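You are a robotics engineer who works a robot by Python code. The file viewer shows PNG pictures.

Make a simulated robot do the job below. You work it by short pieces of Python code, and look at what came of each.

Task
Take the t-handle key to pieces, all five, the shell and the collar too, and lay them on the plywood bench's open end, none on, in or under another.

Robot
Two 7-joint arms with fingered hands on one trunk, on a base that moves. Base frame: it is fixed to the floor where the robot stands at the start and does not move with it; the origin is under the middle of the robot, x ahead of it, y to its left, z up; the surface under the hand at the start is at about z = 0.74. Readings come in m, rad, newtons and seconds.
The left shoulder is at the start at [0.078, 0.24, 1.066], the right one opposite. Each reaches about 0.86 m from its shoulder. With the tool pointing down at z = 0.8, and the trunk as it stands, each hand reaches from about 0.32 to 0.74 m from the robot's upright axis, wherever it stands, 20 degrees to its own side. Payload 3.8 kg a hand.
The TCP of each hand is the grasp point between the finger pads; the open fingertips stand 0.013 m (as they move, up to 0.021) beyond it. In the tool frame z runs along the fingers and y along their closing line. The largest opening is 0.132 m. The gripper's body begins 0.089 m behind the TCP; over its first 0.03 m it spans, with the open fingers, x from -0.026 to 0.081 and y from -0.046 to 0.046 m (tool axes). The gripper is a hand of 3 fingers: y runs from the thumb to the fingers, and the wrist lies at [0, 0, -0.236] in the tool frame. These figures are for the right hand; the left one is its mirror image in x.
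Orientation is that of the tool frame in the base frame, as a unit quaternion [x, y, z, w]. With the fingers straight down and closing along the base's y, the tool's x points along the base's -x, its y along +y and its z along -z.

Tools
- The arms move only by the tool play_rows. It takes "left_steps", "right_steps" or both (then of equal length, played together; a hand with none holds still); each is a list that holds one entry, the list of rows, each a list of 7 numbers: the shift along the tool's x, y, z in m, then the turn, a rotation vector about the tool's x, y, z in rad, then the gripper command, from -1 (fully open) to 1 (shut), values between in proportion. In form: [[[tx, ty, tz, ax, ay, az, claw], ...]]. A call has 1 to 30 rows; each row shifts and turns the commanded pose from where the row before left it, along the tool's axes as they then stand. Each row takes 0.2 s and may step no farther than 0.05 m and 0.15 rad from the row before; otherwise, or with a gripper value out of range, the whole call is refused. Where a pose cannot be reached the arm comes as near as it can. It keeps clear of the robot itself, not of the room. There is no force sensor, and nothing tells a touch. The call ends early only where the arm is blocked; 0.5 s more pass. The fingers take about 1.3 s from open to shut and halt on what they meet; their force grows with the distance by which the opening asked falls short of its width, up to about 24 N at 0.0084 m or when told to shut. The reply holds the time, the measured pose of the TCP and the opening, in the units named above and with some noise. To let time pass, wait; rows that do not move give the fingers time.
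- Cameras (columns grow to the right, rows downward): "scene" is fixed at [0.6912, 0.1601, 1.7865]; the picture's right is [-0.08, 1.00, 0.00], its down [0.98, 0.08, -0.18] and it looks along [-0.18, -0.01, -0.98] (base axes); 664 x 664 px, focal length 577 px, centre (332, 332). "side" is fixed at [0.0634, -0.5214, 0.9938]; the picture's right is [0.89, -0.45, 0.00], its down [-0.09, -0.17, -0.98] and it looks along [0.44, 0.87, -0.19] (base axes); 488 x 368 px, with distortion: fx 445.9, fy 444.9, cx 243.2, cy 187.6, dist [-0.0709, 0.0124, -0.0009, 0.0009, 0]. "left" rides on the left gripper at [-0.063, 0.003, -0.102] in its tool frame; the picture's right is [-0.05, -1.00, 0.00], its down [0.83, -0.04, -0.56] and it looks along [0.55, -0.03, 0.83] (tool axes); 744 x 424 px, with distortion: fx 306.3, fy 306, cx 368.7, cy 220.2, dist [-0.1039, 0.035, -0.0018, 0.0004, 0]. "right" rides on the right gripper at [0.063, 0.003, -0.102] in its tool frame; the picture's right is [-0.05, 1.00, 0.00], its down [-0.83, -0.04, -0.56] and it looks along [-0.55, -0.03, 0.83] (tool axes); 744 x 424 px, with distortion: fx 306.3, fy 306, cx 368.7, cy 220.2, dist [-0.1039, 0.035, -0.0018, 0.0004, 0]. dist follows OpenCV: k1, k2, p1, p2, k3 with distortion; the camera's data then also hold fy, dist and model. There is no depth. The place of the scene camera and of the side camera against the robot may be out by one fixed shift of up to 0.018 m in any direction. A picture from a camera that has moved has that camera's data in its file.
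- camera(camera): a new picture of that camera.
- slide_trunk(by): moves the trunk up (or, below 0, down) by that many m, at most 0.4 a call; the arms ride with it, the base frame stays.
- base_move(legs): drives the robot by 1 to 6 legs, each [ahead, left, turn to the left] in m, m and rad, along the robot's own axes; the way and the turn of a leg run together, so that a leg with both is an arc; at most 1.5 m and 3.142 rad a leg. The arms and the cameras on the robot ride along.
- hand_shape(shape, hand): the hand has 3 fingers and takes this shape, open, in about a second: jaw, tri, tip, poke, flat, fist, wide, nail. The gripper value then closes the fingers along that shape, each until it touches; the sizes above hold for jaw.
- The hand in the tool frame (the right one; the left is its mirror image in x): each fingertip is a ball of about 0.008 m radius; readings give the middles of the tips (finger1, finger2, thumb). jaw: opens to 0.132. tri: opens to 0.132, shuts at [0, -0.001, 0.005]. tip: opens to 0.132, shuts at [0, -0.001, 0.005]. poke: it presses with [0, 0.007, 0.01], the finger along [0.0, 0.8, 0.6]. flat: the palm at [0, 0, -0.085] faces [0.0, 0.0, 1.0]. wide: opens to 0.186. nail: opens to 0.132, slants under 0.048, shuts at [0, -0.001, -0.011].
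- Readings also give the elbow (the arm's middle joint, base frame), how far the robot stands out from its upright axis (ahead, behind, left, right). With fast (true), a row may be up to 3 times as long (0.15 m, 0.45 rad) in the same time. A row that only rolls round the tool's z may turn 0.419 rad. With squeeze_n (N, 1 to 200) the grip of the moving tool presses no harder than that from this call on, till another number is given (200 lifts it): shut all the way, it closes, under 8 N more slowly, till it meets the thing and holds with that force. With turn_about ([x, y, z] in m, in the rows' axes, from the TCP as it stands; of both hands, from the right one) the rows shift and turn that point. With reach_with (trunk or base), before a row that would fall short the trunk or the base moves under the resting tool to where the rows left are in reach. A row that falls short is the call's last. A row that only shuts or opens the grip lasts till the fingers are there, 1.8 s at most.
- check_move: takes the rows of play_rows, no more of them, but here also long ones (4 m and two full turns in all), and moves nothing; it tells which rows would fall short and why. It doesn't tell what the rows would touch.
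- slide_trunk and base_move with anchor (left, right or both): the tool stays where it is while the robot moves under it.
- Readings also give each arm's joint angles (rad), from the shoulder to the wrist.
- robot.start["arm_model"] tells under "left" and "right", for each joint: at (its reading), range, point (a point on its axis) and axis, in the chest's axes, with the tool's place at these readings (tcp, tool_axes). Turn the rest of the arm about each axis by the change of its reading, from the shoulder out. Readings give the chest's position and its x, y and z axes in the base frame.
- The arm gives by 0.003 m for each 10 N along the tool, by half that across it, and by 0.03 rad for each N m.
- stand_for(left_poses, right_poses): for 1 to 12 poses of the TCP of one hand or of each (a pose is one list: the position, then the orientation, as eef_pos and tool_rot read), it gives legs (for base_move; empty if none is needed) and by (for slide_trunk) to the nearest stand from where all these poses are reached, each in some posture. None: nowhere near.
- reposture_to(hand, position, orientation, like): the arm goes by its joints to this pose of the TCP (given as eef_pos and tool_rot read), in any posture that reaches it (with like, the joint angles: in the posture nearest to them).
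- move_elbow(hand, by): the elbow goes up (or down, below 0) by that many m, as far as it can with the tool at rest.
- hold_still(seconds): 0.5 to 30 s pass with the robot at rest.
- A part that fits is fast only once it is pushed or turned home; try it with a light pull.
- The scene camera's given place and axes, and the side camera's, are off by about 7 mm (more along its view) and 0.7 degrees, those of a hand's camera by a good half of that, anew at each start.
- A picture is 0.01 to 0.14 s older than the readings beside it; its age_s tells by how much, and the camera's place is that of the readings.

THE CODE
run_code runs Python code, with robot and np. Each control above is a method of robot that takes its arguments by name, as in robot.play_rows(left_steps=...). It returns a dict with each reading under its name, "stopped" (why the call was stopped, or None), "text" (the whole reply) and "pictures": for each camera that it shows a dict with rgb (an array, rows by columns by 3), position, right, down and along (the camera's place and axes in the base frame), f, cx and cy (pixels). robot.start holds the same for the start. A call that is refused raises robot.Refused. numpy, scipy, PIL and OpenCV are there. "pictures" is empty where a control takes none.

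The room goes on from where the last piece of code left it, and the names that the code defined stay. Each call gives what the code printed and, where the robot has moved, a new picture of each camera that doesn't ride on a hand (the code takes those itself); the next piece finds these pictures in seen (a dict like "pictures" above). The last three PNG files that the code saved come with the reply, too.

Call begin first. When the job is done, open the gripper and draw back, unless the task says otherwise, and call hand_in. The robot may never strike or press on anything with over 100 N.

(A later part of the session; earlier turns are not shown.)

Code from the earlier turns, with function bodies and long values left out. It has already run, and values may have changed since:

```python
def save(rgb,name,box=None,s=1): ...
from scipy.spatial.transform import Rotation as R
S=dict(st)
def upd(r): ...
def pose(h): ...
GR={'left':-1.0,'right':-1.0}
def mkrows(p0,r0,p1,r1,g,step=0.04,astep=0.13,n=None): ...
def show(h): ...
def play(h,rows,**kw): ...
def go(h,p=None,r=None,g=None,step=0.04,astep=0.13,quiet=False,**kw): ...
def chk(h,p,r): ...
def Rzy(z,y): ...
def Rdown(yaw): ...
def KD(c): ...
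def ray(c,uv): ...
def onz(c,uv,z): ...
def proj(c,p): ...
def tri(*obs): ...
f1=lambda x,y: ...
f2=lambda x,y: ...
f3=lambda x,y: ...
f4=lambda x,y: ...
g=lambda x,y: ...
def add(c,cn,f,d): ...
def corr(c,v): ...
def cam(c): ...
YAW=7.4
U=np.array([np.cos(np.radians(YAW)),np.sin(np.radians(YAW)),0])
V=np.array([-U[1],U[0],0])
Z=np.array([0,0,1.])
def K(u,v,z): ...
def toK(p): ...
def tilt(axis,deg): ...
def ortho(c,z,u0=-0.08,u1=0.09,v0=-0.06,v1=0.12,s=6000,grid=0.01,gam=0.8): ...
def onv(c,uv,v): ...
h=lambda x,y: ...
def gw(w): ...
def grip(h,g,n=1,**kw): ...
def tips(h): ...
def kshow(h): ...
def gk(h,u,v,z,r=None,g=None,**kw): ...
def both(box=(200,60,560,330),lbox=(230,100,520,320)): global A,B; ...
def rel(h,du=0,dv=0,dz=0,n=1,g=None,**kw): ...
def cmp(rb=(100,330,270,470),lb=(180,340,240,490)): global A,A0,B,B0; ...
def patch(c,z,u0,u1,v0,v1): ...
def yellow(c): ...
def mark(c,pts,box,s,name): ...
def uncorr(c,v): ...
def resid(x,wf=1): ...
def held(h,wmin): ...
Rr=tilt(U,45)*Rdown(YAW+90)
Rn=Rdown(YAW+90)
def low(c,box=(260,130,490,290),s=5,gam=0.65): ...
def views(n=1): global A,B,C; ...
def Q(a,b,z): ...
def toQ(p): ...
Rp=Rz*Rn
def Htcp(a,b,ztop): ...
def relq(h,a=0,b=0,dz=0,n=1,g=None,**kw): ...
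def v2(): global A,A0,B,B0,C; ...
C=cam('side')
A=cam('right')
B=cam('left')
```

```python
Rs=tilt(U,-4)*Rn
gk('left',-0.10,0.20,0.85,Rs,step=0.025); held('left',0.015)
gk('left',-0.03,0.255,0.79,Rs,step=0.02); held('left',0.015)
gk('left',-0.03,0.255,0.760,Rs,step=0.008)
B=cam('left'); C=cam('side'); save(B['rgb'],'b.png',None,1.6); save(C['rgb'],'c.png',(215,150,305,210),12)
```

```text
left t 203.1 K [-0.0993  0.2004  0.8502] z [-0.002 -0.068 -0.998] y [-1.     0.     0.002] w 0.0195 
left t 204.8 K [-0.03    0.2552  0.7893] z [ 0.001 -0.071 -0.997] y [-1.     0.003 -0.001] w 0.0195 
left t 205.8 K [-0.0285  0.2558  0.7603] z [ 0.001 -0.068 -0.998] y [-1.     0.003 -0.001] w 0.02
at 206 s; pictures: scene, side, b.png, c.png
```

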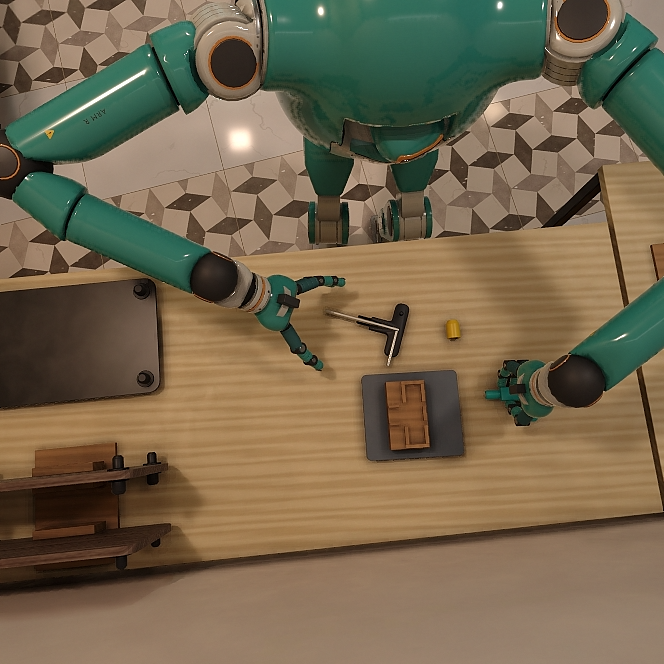

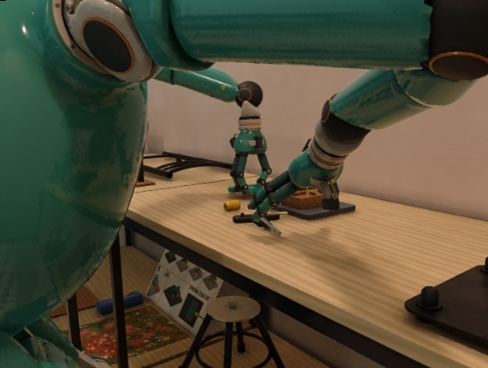

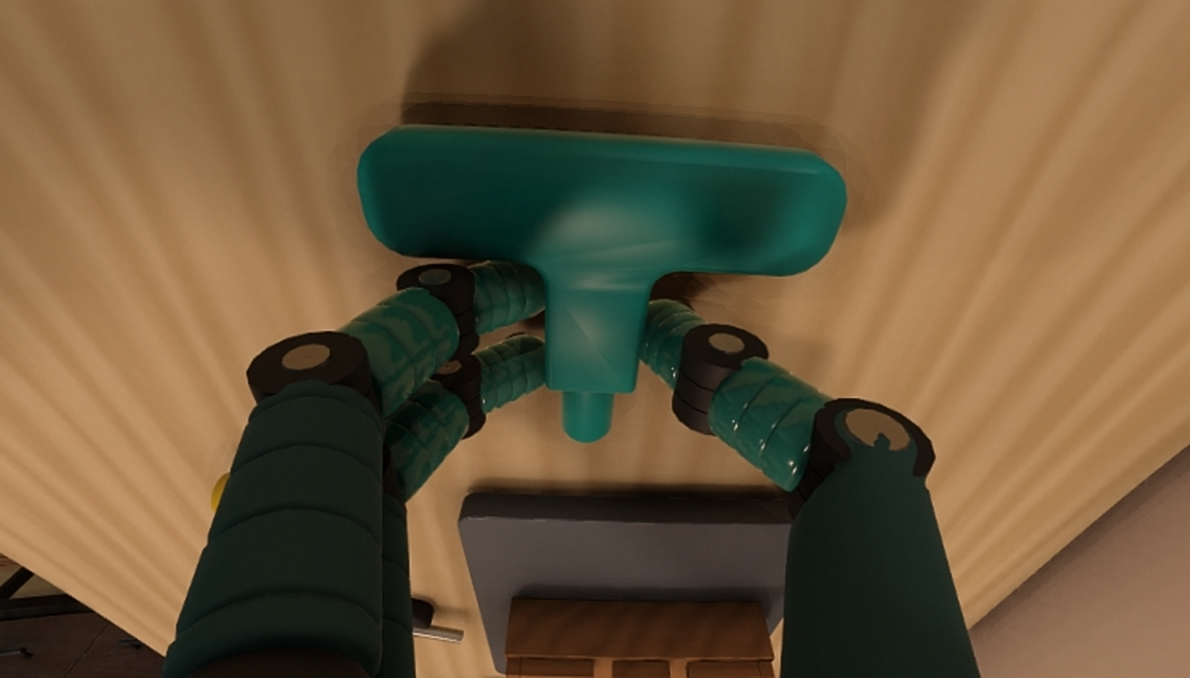

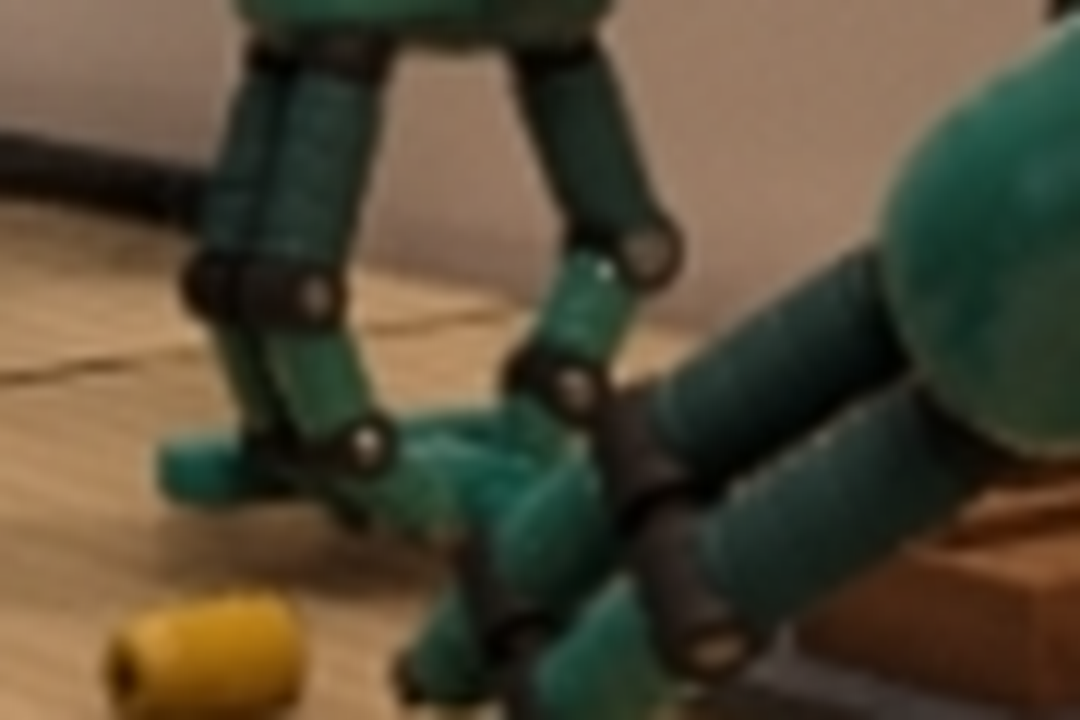

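```python
rel('left',dz=-0.003,n=2)
rel('left',dz=-0.002,n=2)
z=pose('left')[0][2]
if z>0.7565: rel('left',dz=0.001)
play('left',[[0,0,0,0,0,0,gw(w)] for w in (0.019,0.023,0.027,0.032,0.04)]); kshow('left')
rel('left',dz=0.05,dv=-0.002,n=5)
B=cam('left'); save(B['rgb'],'b.png',None,1.6)
```

```text
left t 206.6 K [-0.0274  0.2547  0.7577] z [ 0.002 -0.07  -0.998] y [-1.     0.003 -0.003] w 0.0202 
left t 207.3 K [-0.0269  0.2544  0.7555] z [ 0.002 -0.07  -0.998] y [-1.     0.003 -0.003] w 0.0203 
left t 209.3 K [-0.027   0.2544  0.7556] z [ 0.002 -0.07  -0.998] y [-1.     0.003 -0.003] w 0.0388 
left t 210.7 K [-0.0303  0.2526  0.8054] z [ 0.002 -0.07  -0.998] y [-1.     0.003 -0.003] w 0.0396
at 211 s; pictures: scene, side, b.png
```

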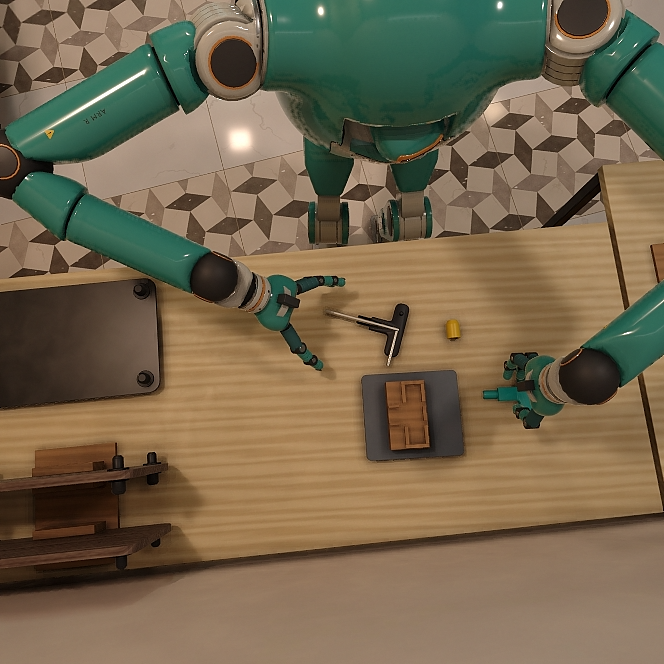

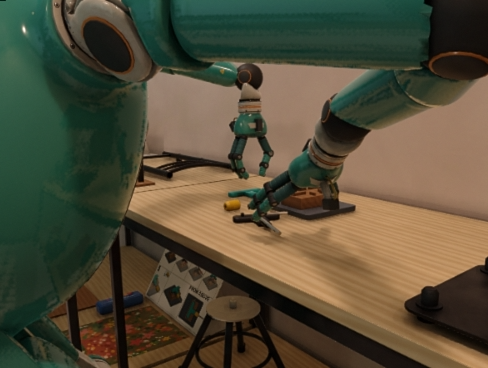

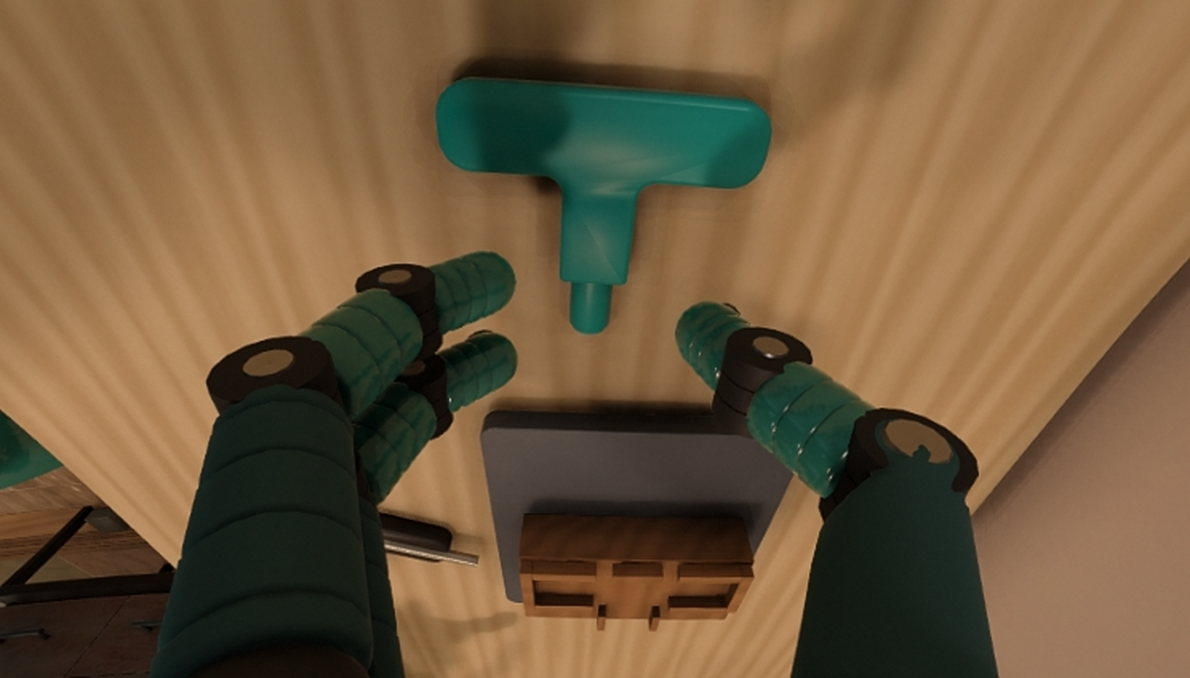

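```python
go('right',Q(0.0,-0.15,0.86),Rr,step=0.03)
gk('left',-0.05,0.22,0.86,Rn,g=-1)
gk('left',-0.16,0.01,0.82,Rp); D1=cam('left')
gk('left',-0.16,-0.02,0.805,Rp,step=0.02); D2=cam('left')
gk('left',-0.16,0.035,0.80,Rp,step=0.02); D3=cam('left')
save(ortho(D1,0.757,-0.24,-0.07,-0.085,0.095,gam=0.6),'a.png'); save(255*(D3['rgb']/255.)**0.55,'b.png',(220,20,540,330),3.5); save(ortho(D2,0.757,-0.24,-0.07,-0.085,0.095,gam=0.6),'c.png')
```

```text
right t 212.0 p [0.4744 0.0631 0.8609] x [ 0.09  -0.703 -0.706] y [-0.992 -0.124 -0.004] z [-0.085  0.701 -0.708] w 0.131 stop None
left t 212.8 K [-0.0508  0.2189  0.8599] z [ 0.004 -0.002 -1.   ] y [-1.    -0.005 -0.004] w 0.1117 
left t 214.8 K [-0.1621  0.0078  0.8194] z [-0.004  0.007 -1.   ] y [-0.968  0.25   0.006] w 0.1312 
left t 215.8 K [-0.158  -0.0189  0.8054] z [-0.008 -0.003 -1.   ] y [-0.969  0.248  0.007] w 0.1312 
left t 216.8 K [-0.1601  0.036   0.7994] z [ 0.004 -0.007 -1.   ] y [-0.967  0.256 -0.006] w 0.1312
at 217 s; pictures: scene, side, a.png, b.png, c.png
```

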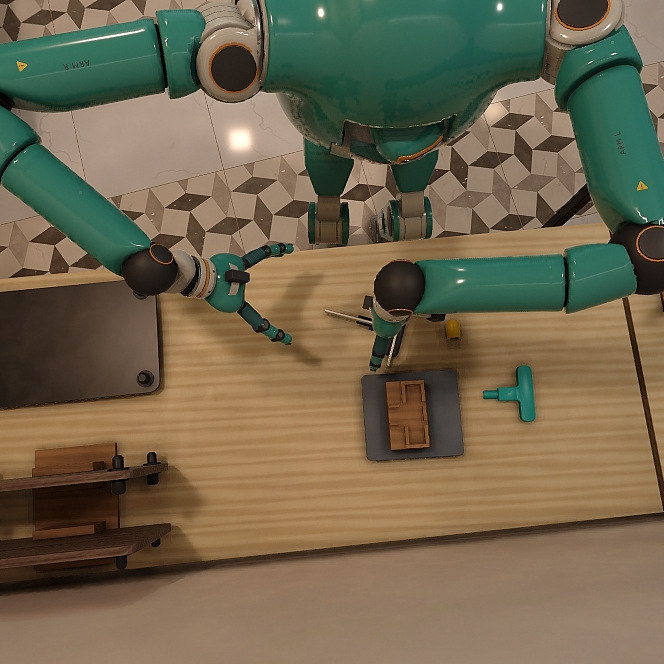

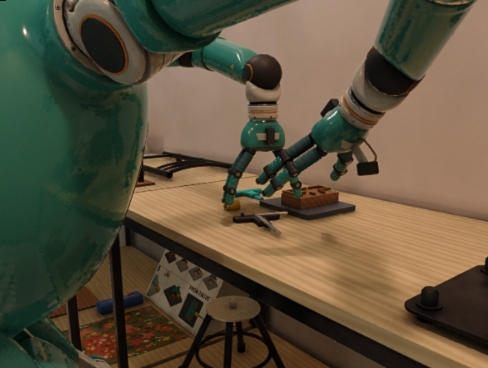

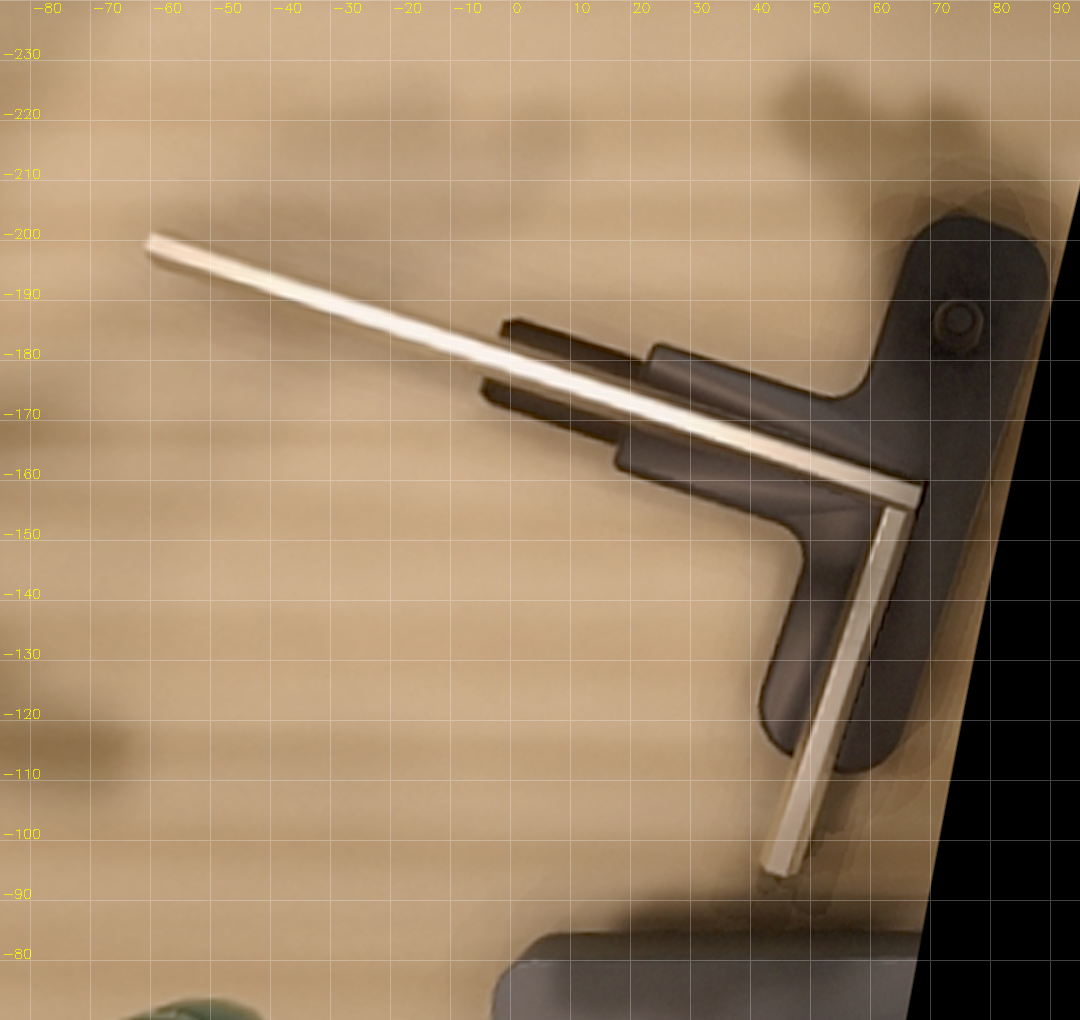

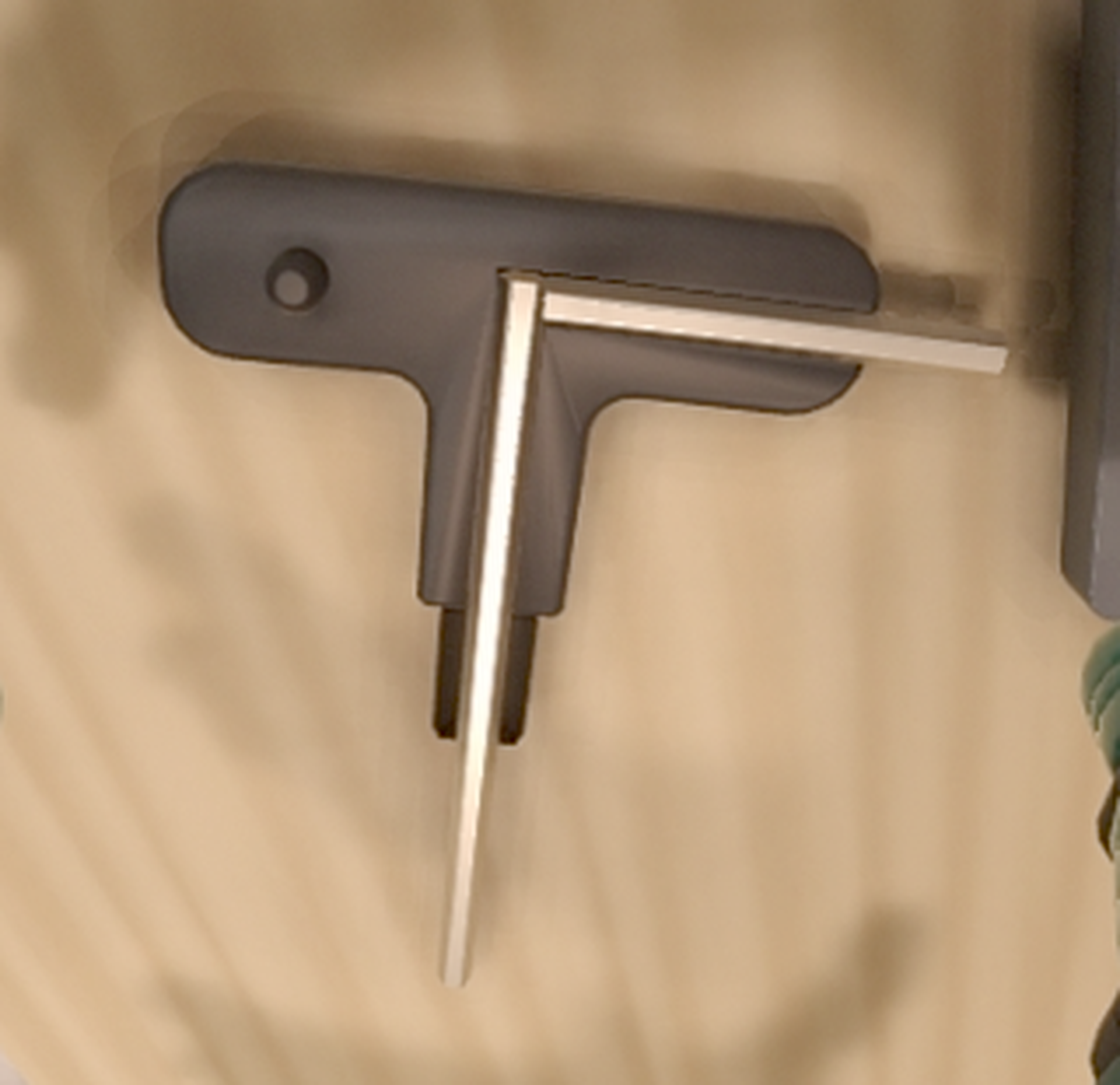

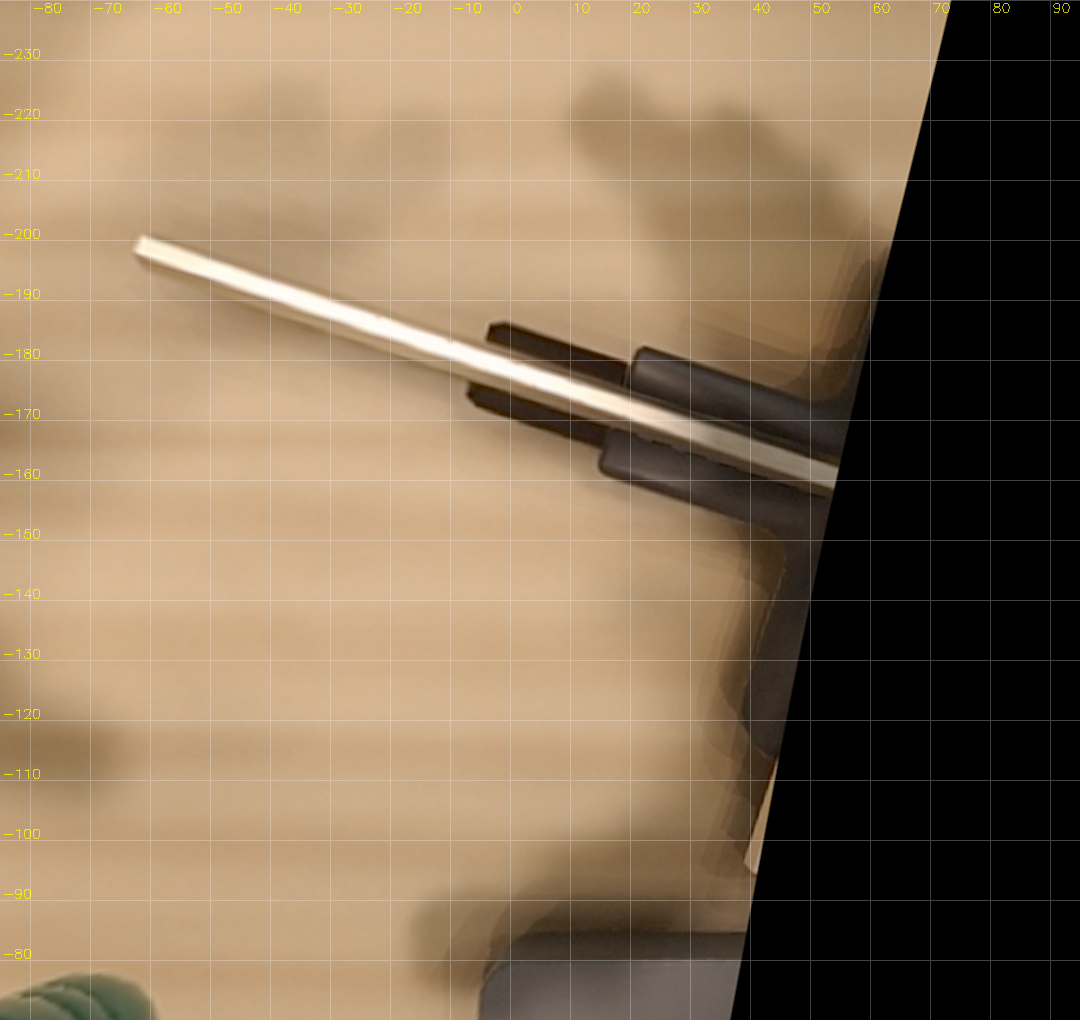

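```python
Rq=Rdown(YAW+90-18)
gk('left',-0.1843,-0.0275,0.80,Rq)
upd(robot.hand_shape(shape='nail',hand='left')); GR['left']=-1
grip('left',gw(0.020))
gk('left',-0.1843,-0.0275,0.76,Rq,step=0.012)
gk('left',-0.1843,-0.0275,0.745,Rq,step=0.006); print(tips('left'))
B=cam('left'); C=cam('side'); save(255*(B['rgb']/255.)**0.7,'b.png',(240,60,500,340),3.5); save(C['rgb'],'c.png',(225,190,315,250),12)
```

```text
left t 217.7 K [-0.183  -0.0277  0.8004] z [ 0.     0.007 -1.   ] y [-0.95   0.311  0.002] w 0.1312 
left w 0.0209 tips [[-0.0124, 0.0184, -0.0104], [0.012, 0.0171, -0.0112], [0.0002, -0.0199, -0.0125]]
left t 222.6 K [-0.1852 -0.0282  0.7607] z [ 0.001 -0.002 -1.   ] y [-0.951  0.308 -0.002] w 0.0206 
left t 223.6 K [-0.1848 -0.0271  0.7445] z [ 0.001 -0.002 -1.   ] y [-0.951  0.308 -0.002] w 0.0206 
[[-0.1985 -0.0096  0.7549]
 [-0.2058 -0.0328  0.7554]
 [-0.1674 -0.0337  0.7571]]
at 224 s; pictures: scene, side, b.png, c.png
```

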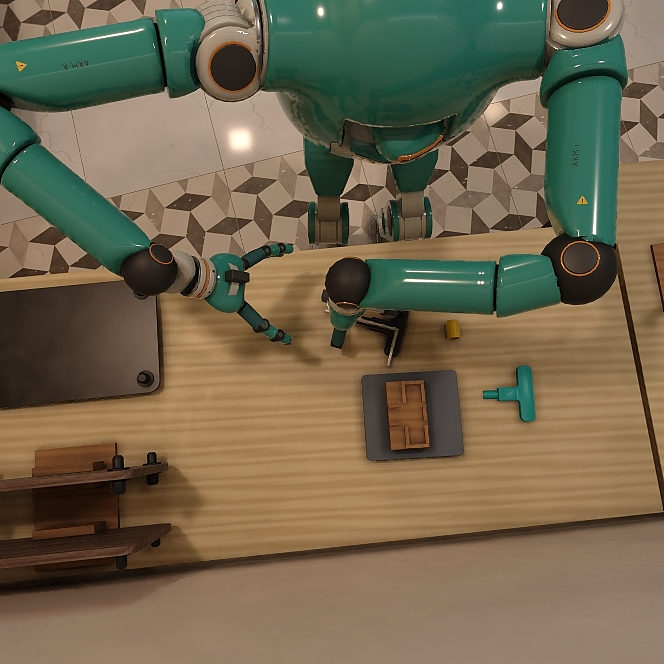

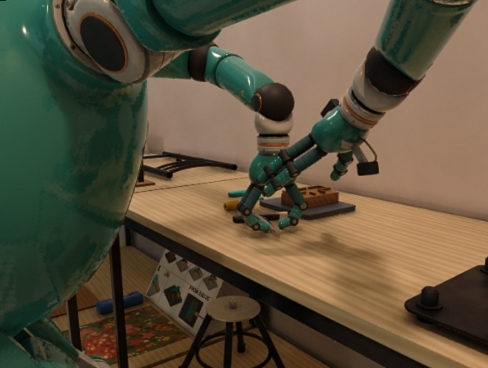

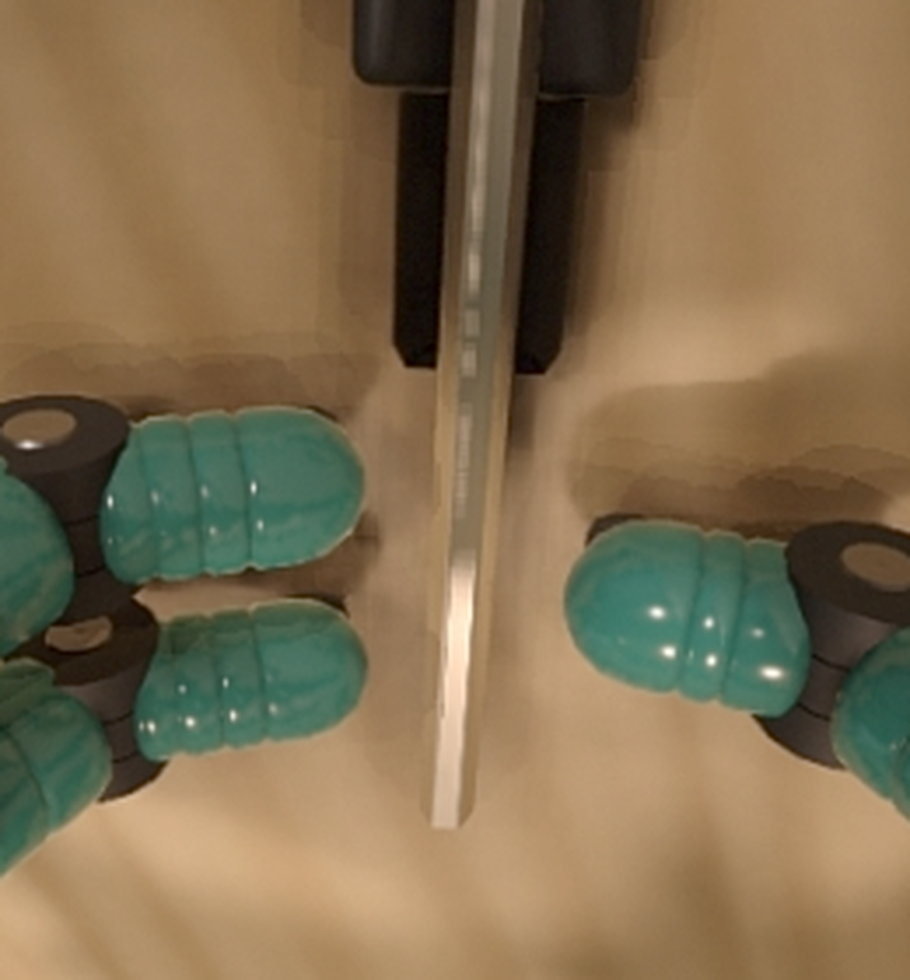

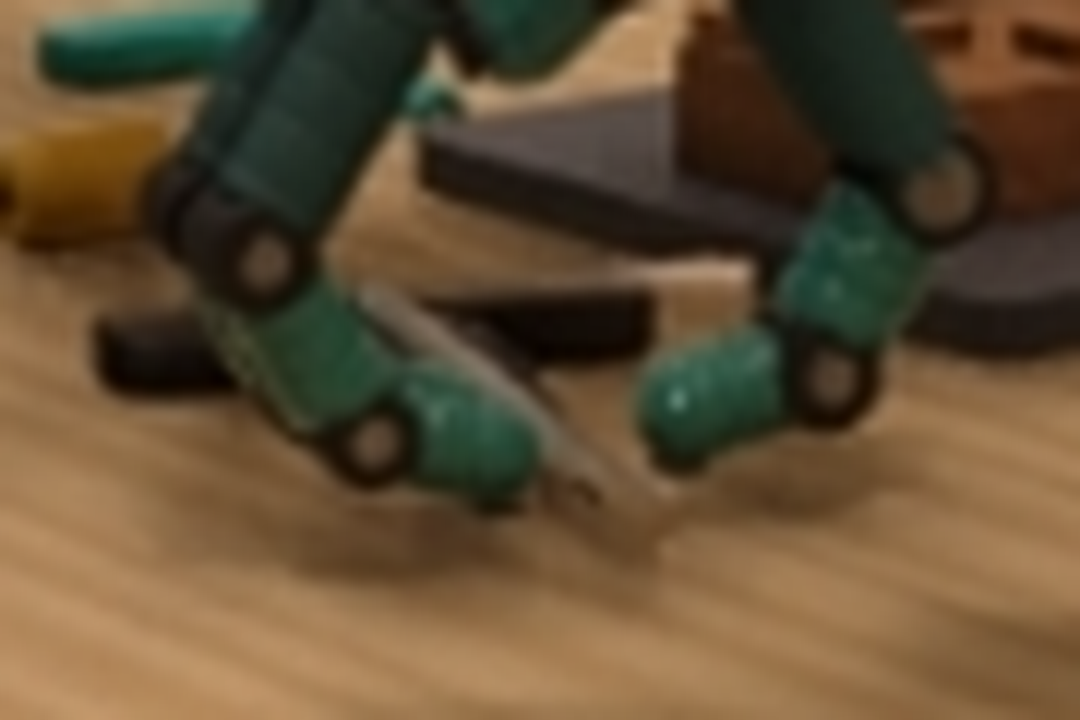

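```python
rel('left',dz=-0.003,n=2)
grip('left',1.0,squeeze_n=5); B0=cam('left'); C0=cam('side')
rel('left',dz=0.016,n=4); print(S['left_fingertips'])
B=cam('left'); C=cam('side')
save(np.hstack([255*(x['rgb'][0:330,280:470]/255.)**0.7 for x in (B0,B)]),'b.png',None,3.2); save(np.vstack([x['rgb'][200:245,225:315] for x in (C0,C)]),'c.png',None,12)
```

```text
left t 224.2 K [-0.185  -0.0268  0.7418] z [ 0.001 -0.002 -1.   ] y [-0.951  0.308 -0.002] w 0.0206 
left w 0.0049 tips [[-0.0116, 0.0087, -0.0115], [0.0117, 0.0083, -0.0116], [-0.0001, -0.0122, -0.0136]]
left t 226.8 K [-0.1845 -0.0255  0.7567] z [ 0.    -0.004 -1.   ] y [-0.951  0.308 -0.002] w 0.0 
[[-0.0122, 0.0045, -0.0124], [0.0119, 0.0045, -0.0126], [-0.0006, -0.0075, -0.0125]]
at 227 s; pictures: scene, side, b.png, c.png
```

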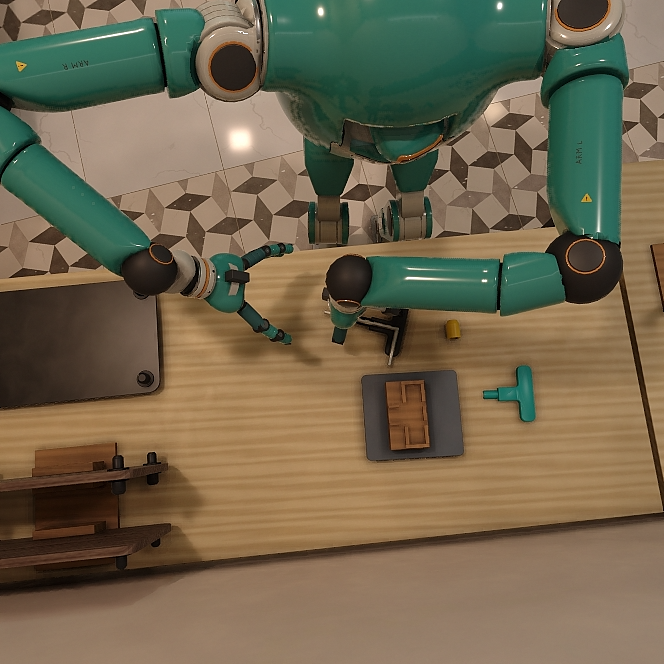

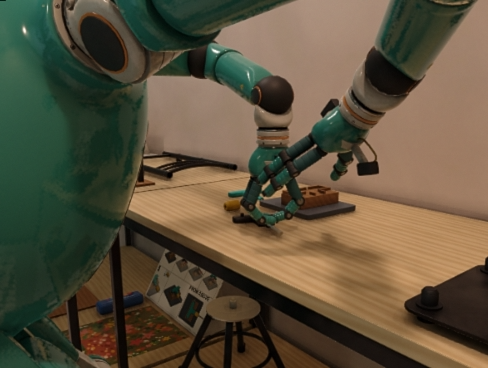

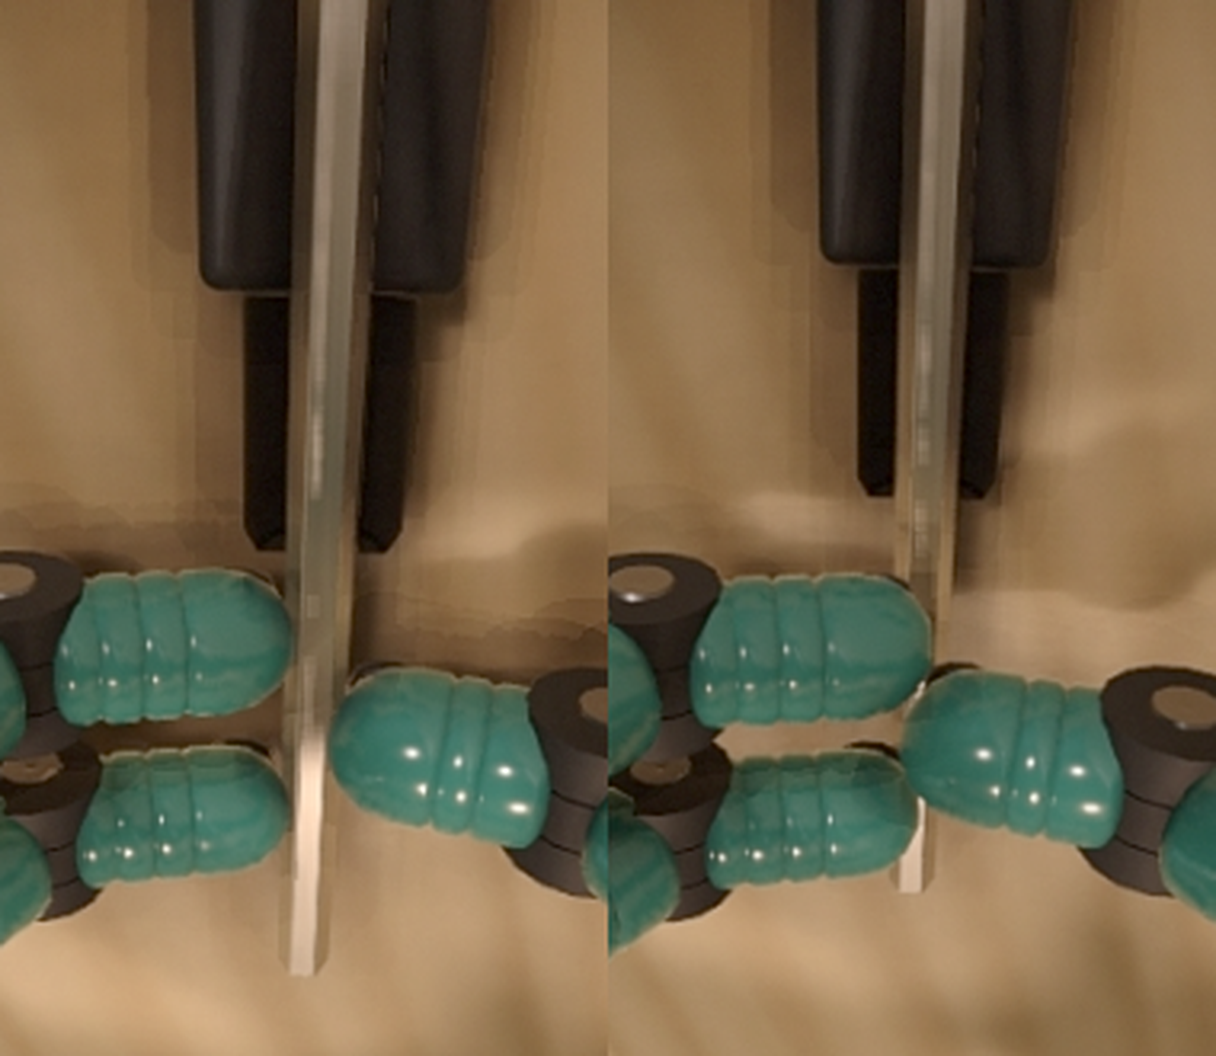

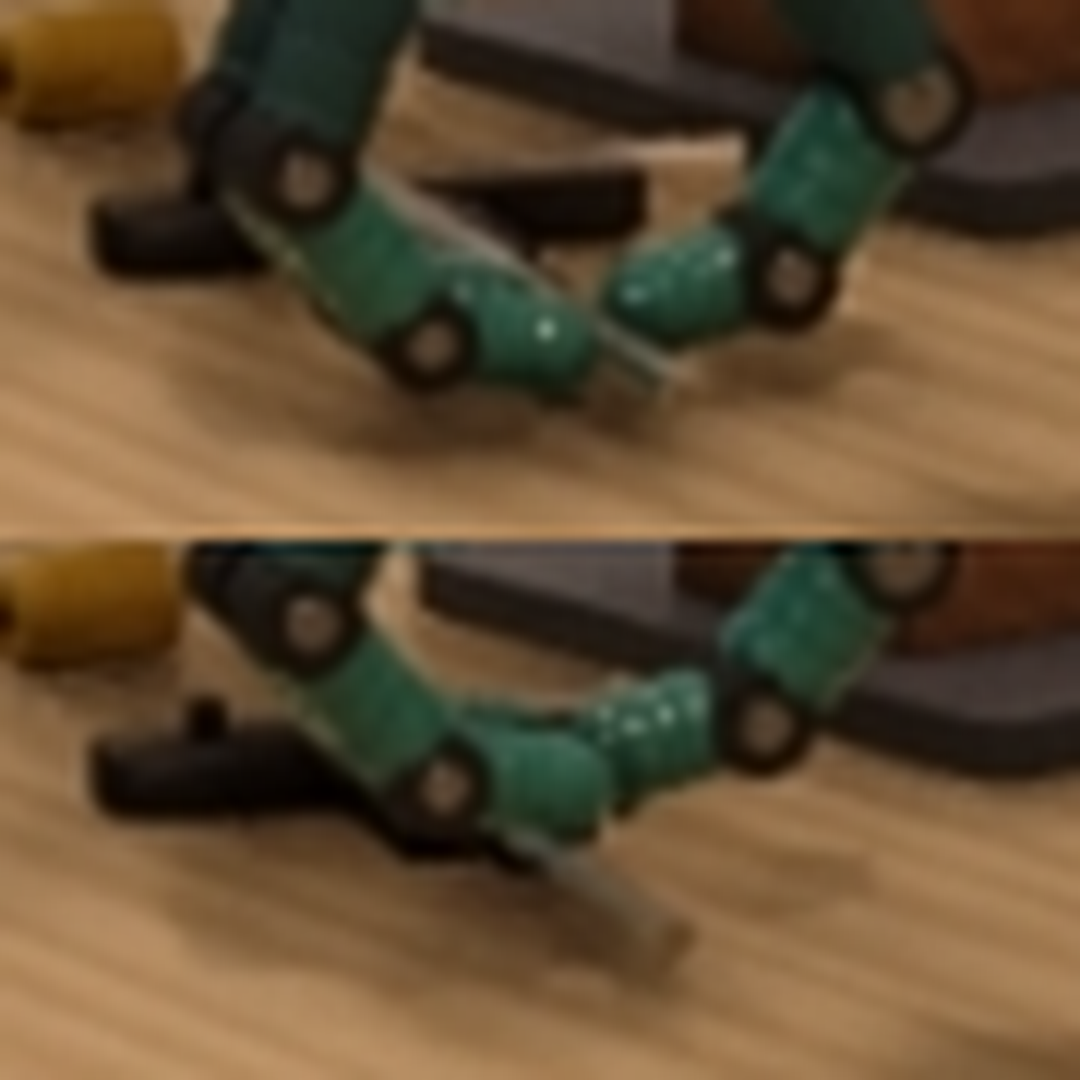

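```python
grip('left',gw(0.018))
Rz2=R.from_euler('z',-18,degrees=True); U3,V3=Rz2.apply(U),Rz2.apply(V)
pL=K(-0.185,-0.0268,0)
go('right',pL-0.12*V3+0.80*Z,Rz2*Rr,step=0.02)
go('right',pL-0.07*V3+0.775*Z,Rz2*Rr,step=0.015)
gk('left',-0.185,-0.0268,0.7485,Rq,step=0.005); print(tips('left'))
A=cam('right'); print(toK(A['position'])); save(low(A,(300,180,450,280),8,0.65),'a.png')
B=cam('left'); save(255*(B['rgb']/255.)**0.7,'b.png',(240,60,500,340),3)
```

```text
left w 0.0163 tips [[-0.0121, 0.0167, -0.0107], [0.0123, 0.0177, -0.011], [0.0003, -0.0174, -0.0119]]
right t 229.3 p [0.4565 0.0519 0.7988] x [-0.129 -0.694 -0.708] y [-0.984  0.181  0.002] z [ 0.127  0.697 -0.706] w 0.131 stop None
right t 230.4 p [0.4666 0.1007 0.7753] x [-0.129 -0.694 -0.708] y [-0.984  0.181  0.002] z [ 0.127  0.697 -0.706] w 0.131 stop None
left t 231.3 K [-0.1845 -0.0296  0.7485] z [-0.001 -0.003 -1.   ] y [-0.951  0.308 -0.   ] w 0.0167 
[[-0.1967 -0.0129  0.7592]
 [-0.2052 -0.0358  0.7595]
 [-0.1681 -0.0352  0.7604]]
[-0.247  -0.2031  0.8028]
at 231 s; pictures: scene, side, a.png, b.png
```

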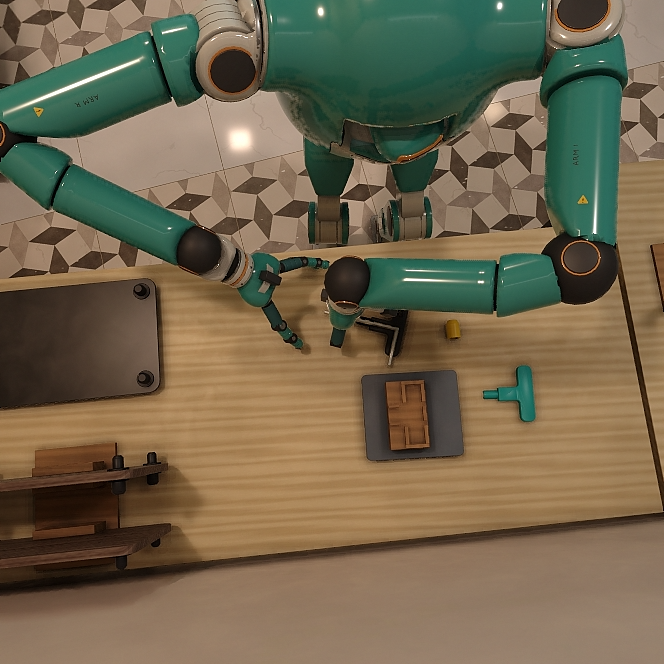

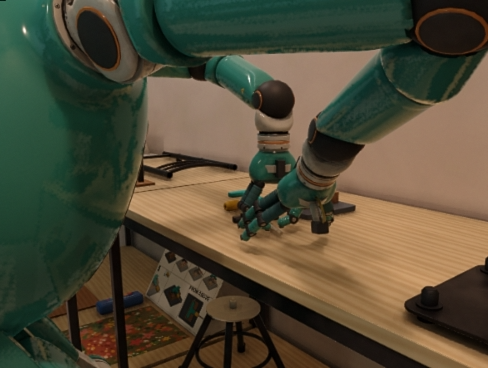

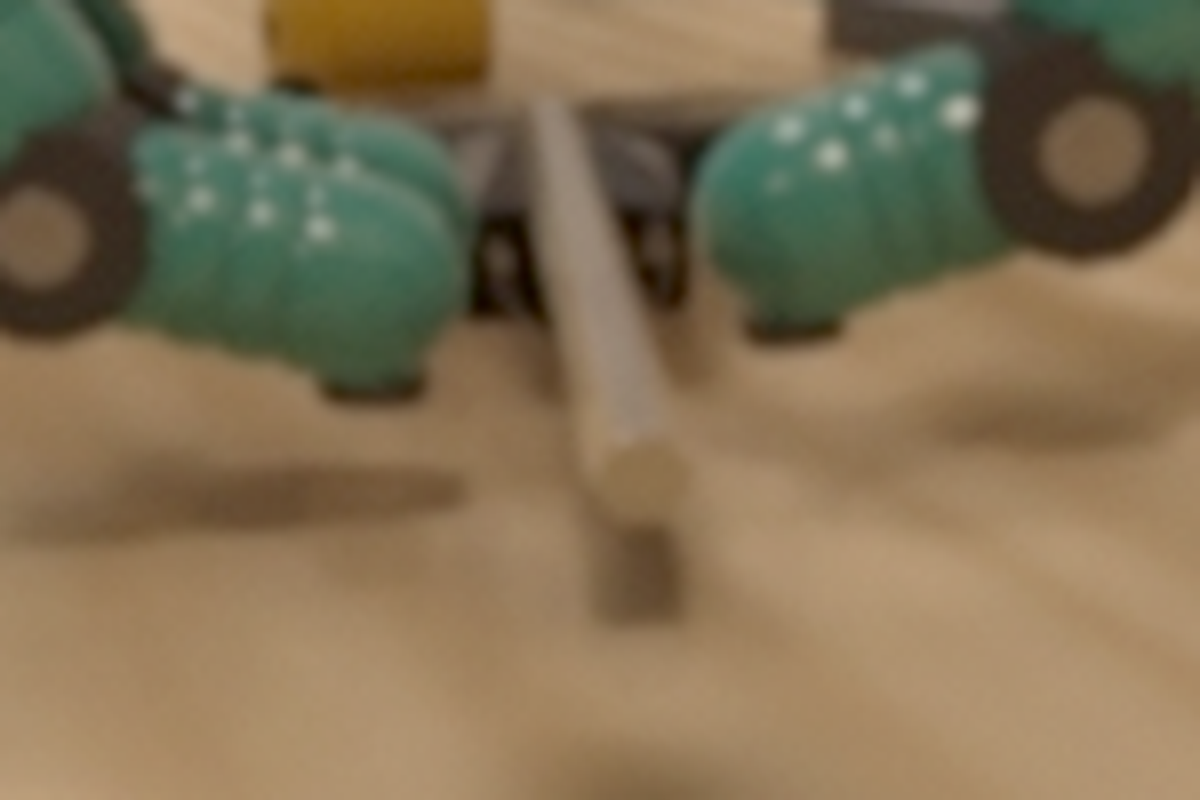

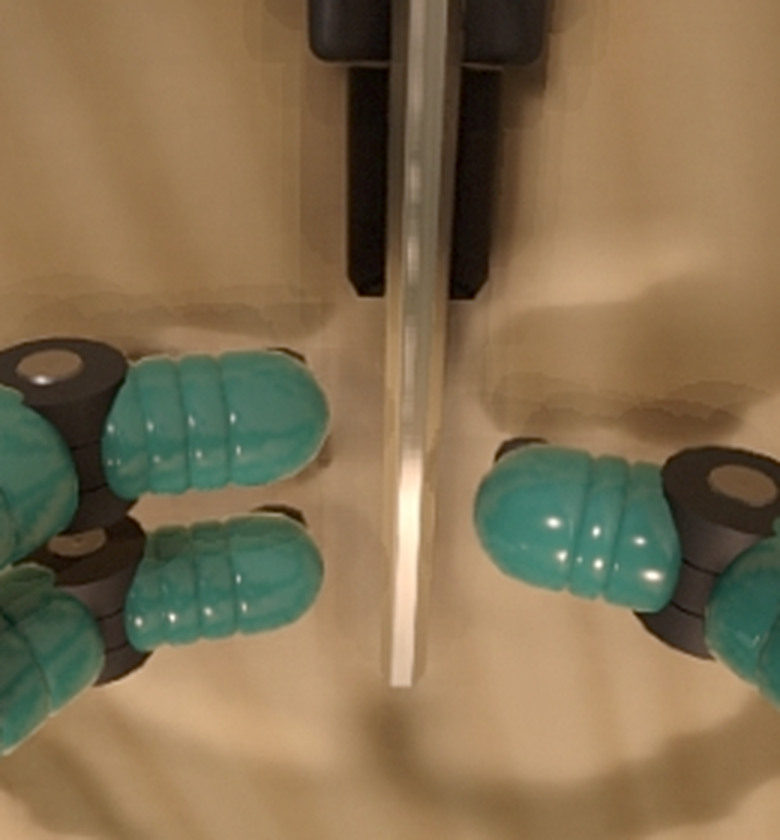

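```python
rel('left',dz=-0.009,dv=0.002,du=0.001,n=4)
ims=[cam('right')]
grip('left',1.0,squeeze_n=6); ims.append(cam('right'))
rel('left',dz=0.004,n=3); print(S['left_fingertips']); ims.append(cam('right'))
save(np.vstack([low(x,(310,185,440,255),7,0.6) for x in ims]),'a.png')
B=cam('left'); save(255*(B['rgb']/255.)**0.7,'b.png',(240,0,500,340),3)
```

```text
left t 233.1 K [-0.1833 -0.0273  0.742 ] z [ 0.    -0.004 -1.   ] y [-0.951  0.308 -0.002] w 0.0167 
left w 0.0032 tips [[-0.0123, 0.0085, -0.0112], [0.0117, 0.0089, -0.011], [0.0004, -0.0111, -0.0117]]
left t 235.5 K [-0.1835 -0.0267  0.7458] z [ 0.    -0.004 -1.   ] y [-0.951  0.308 -0.002] w 0.003 
[[-0.0123, 0.0085, -0.0112], [0.0117, 0.0089, -0.011], [0.0004, -0.0111, -0.0117]]
at 236 s; pictures: scene, side, a.png, b.png
```

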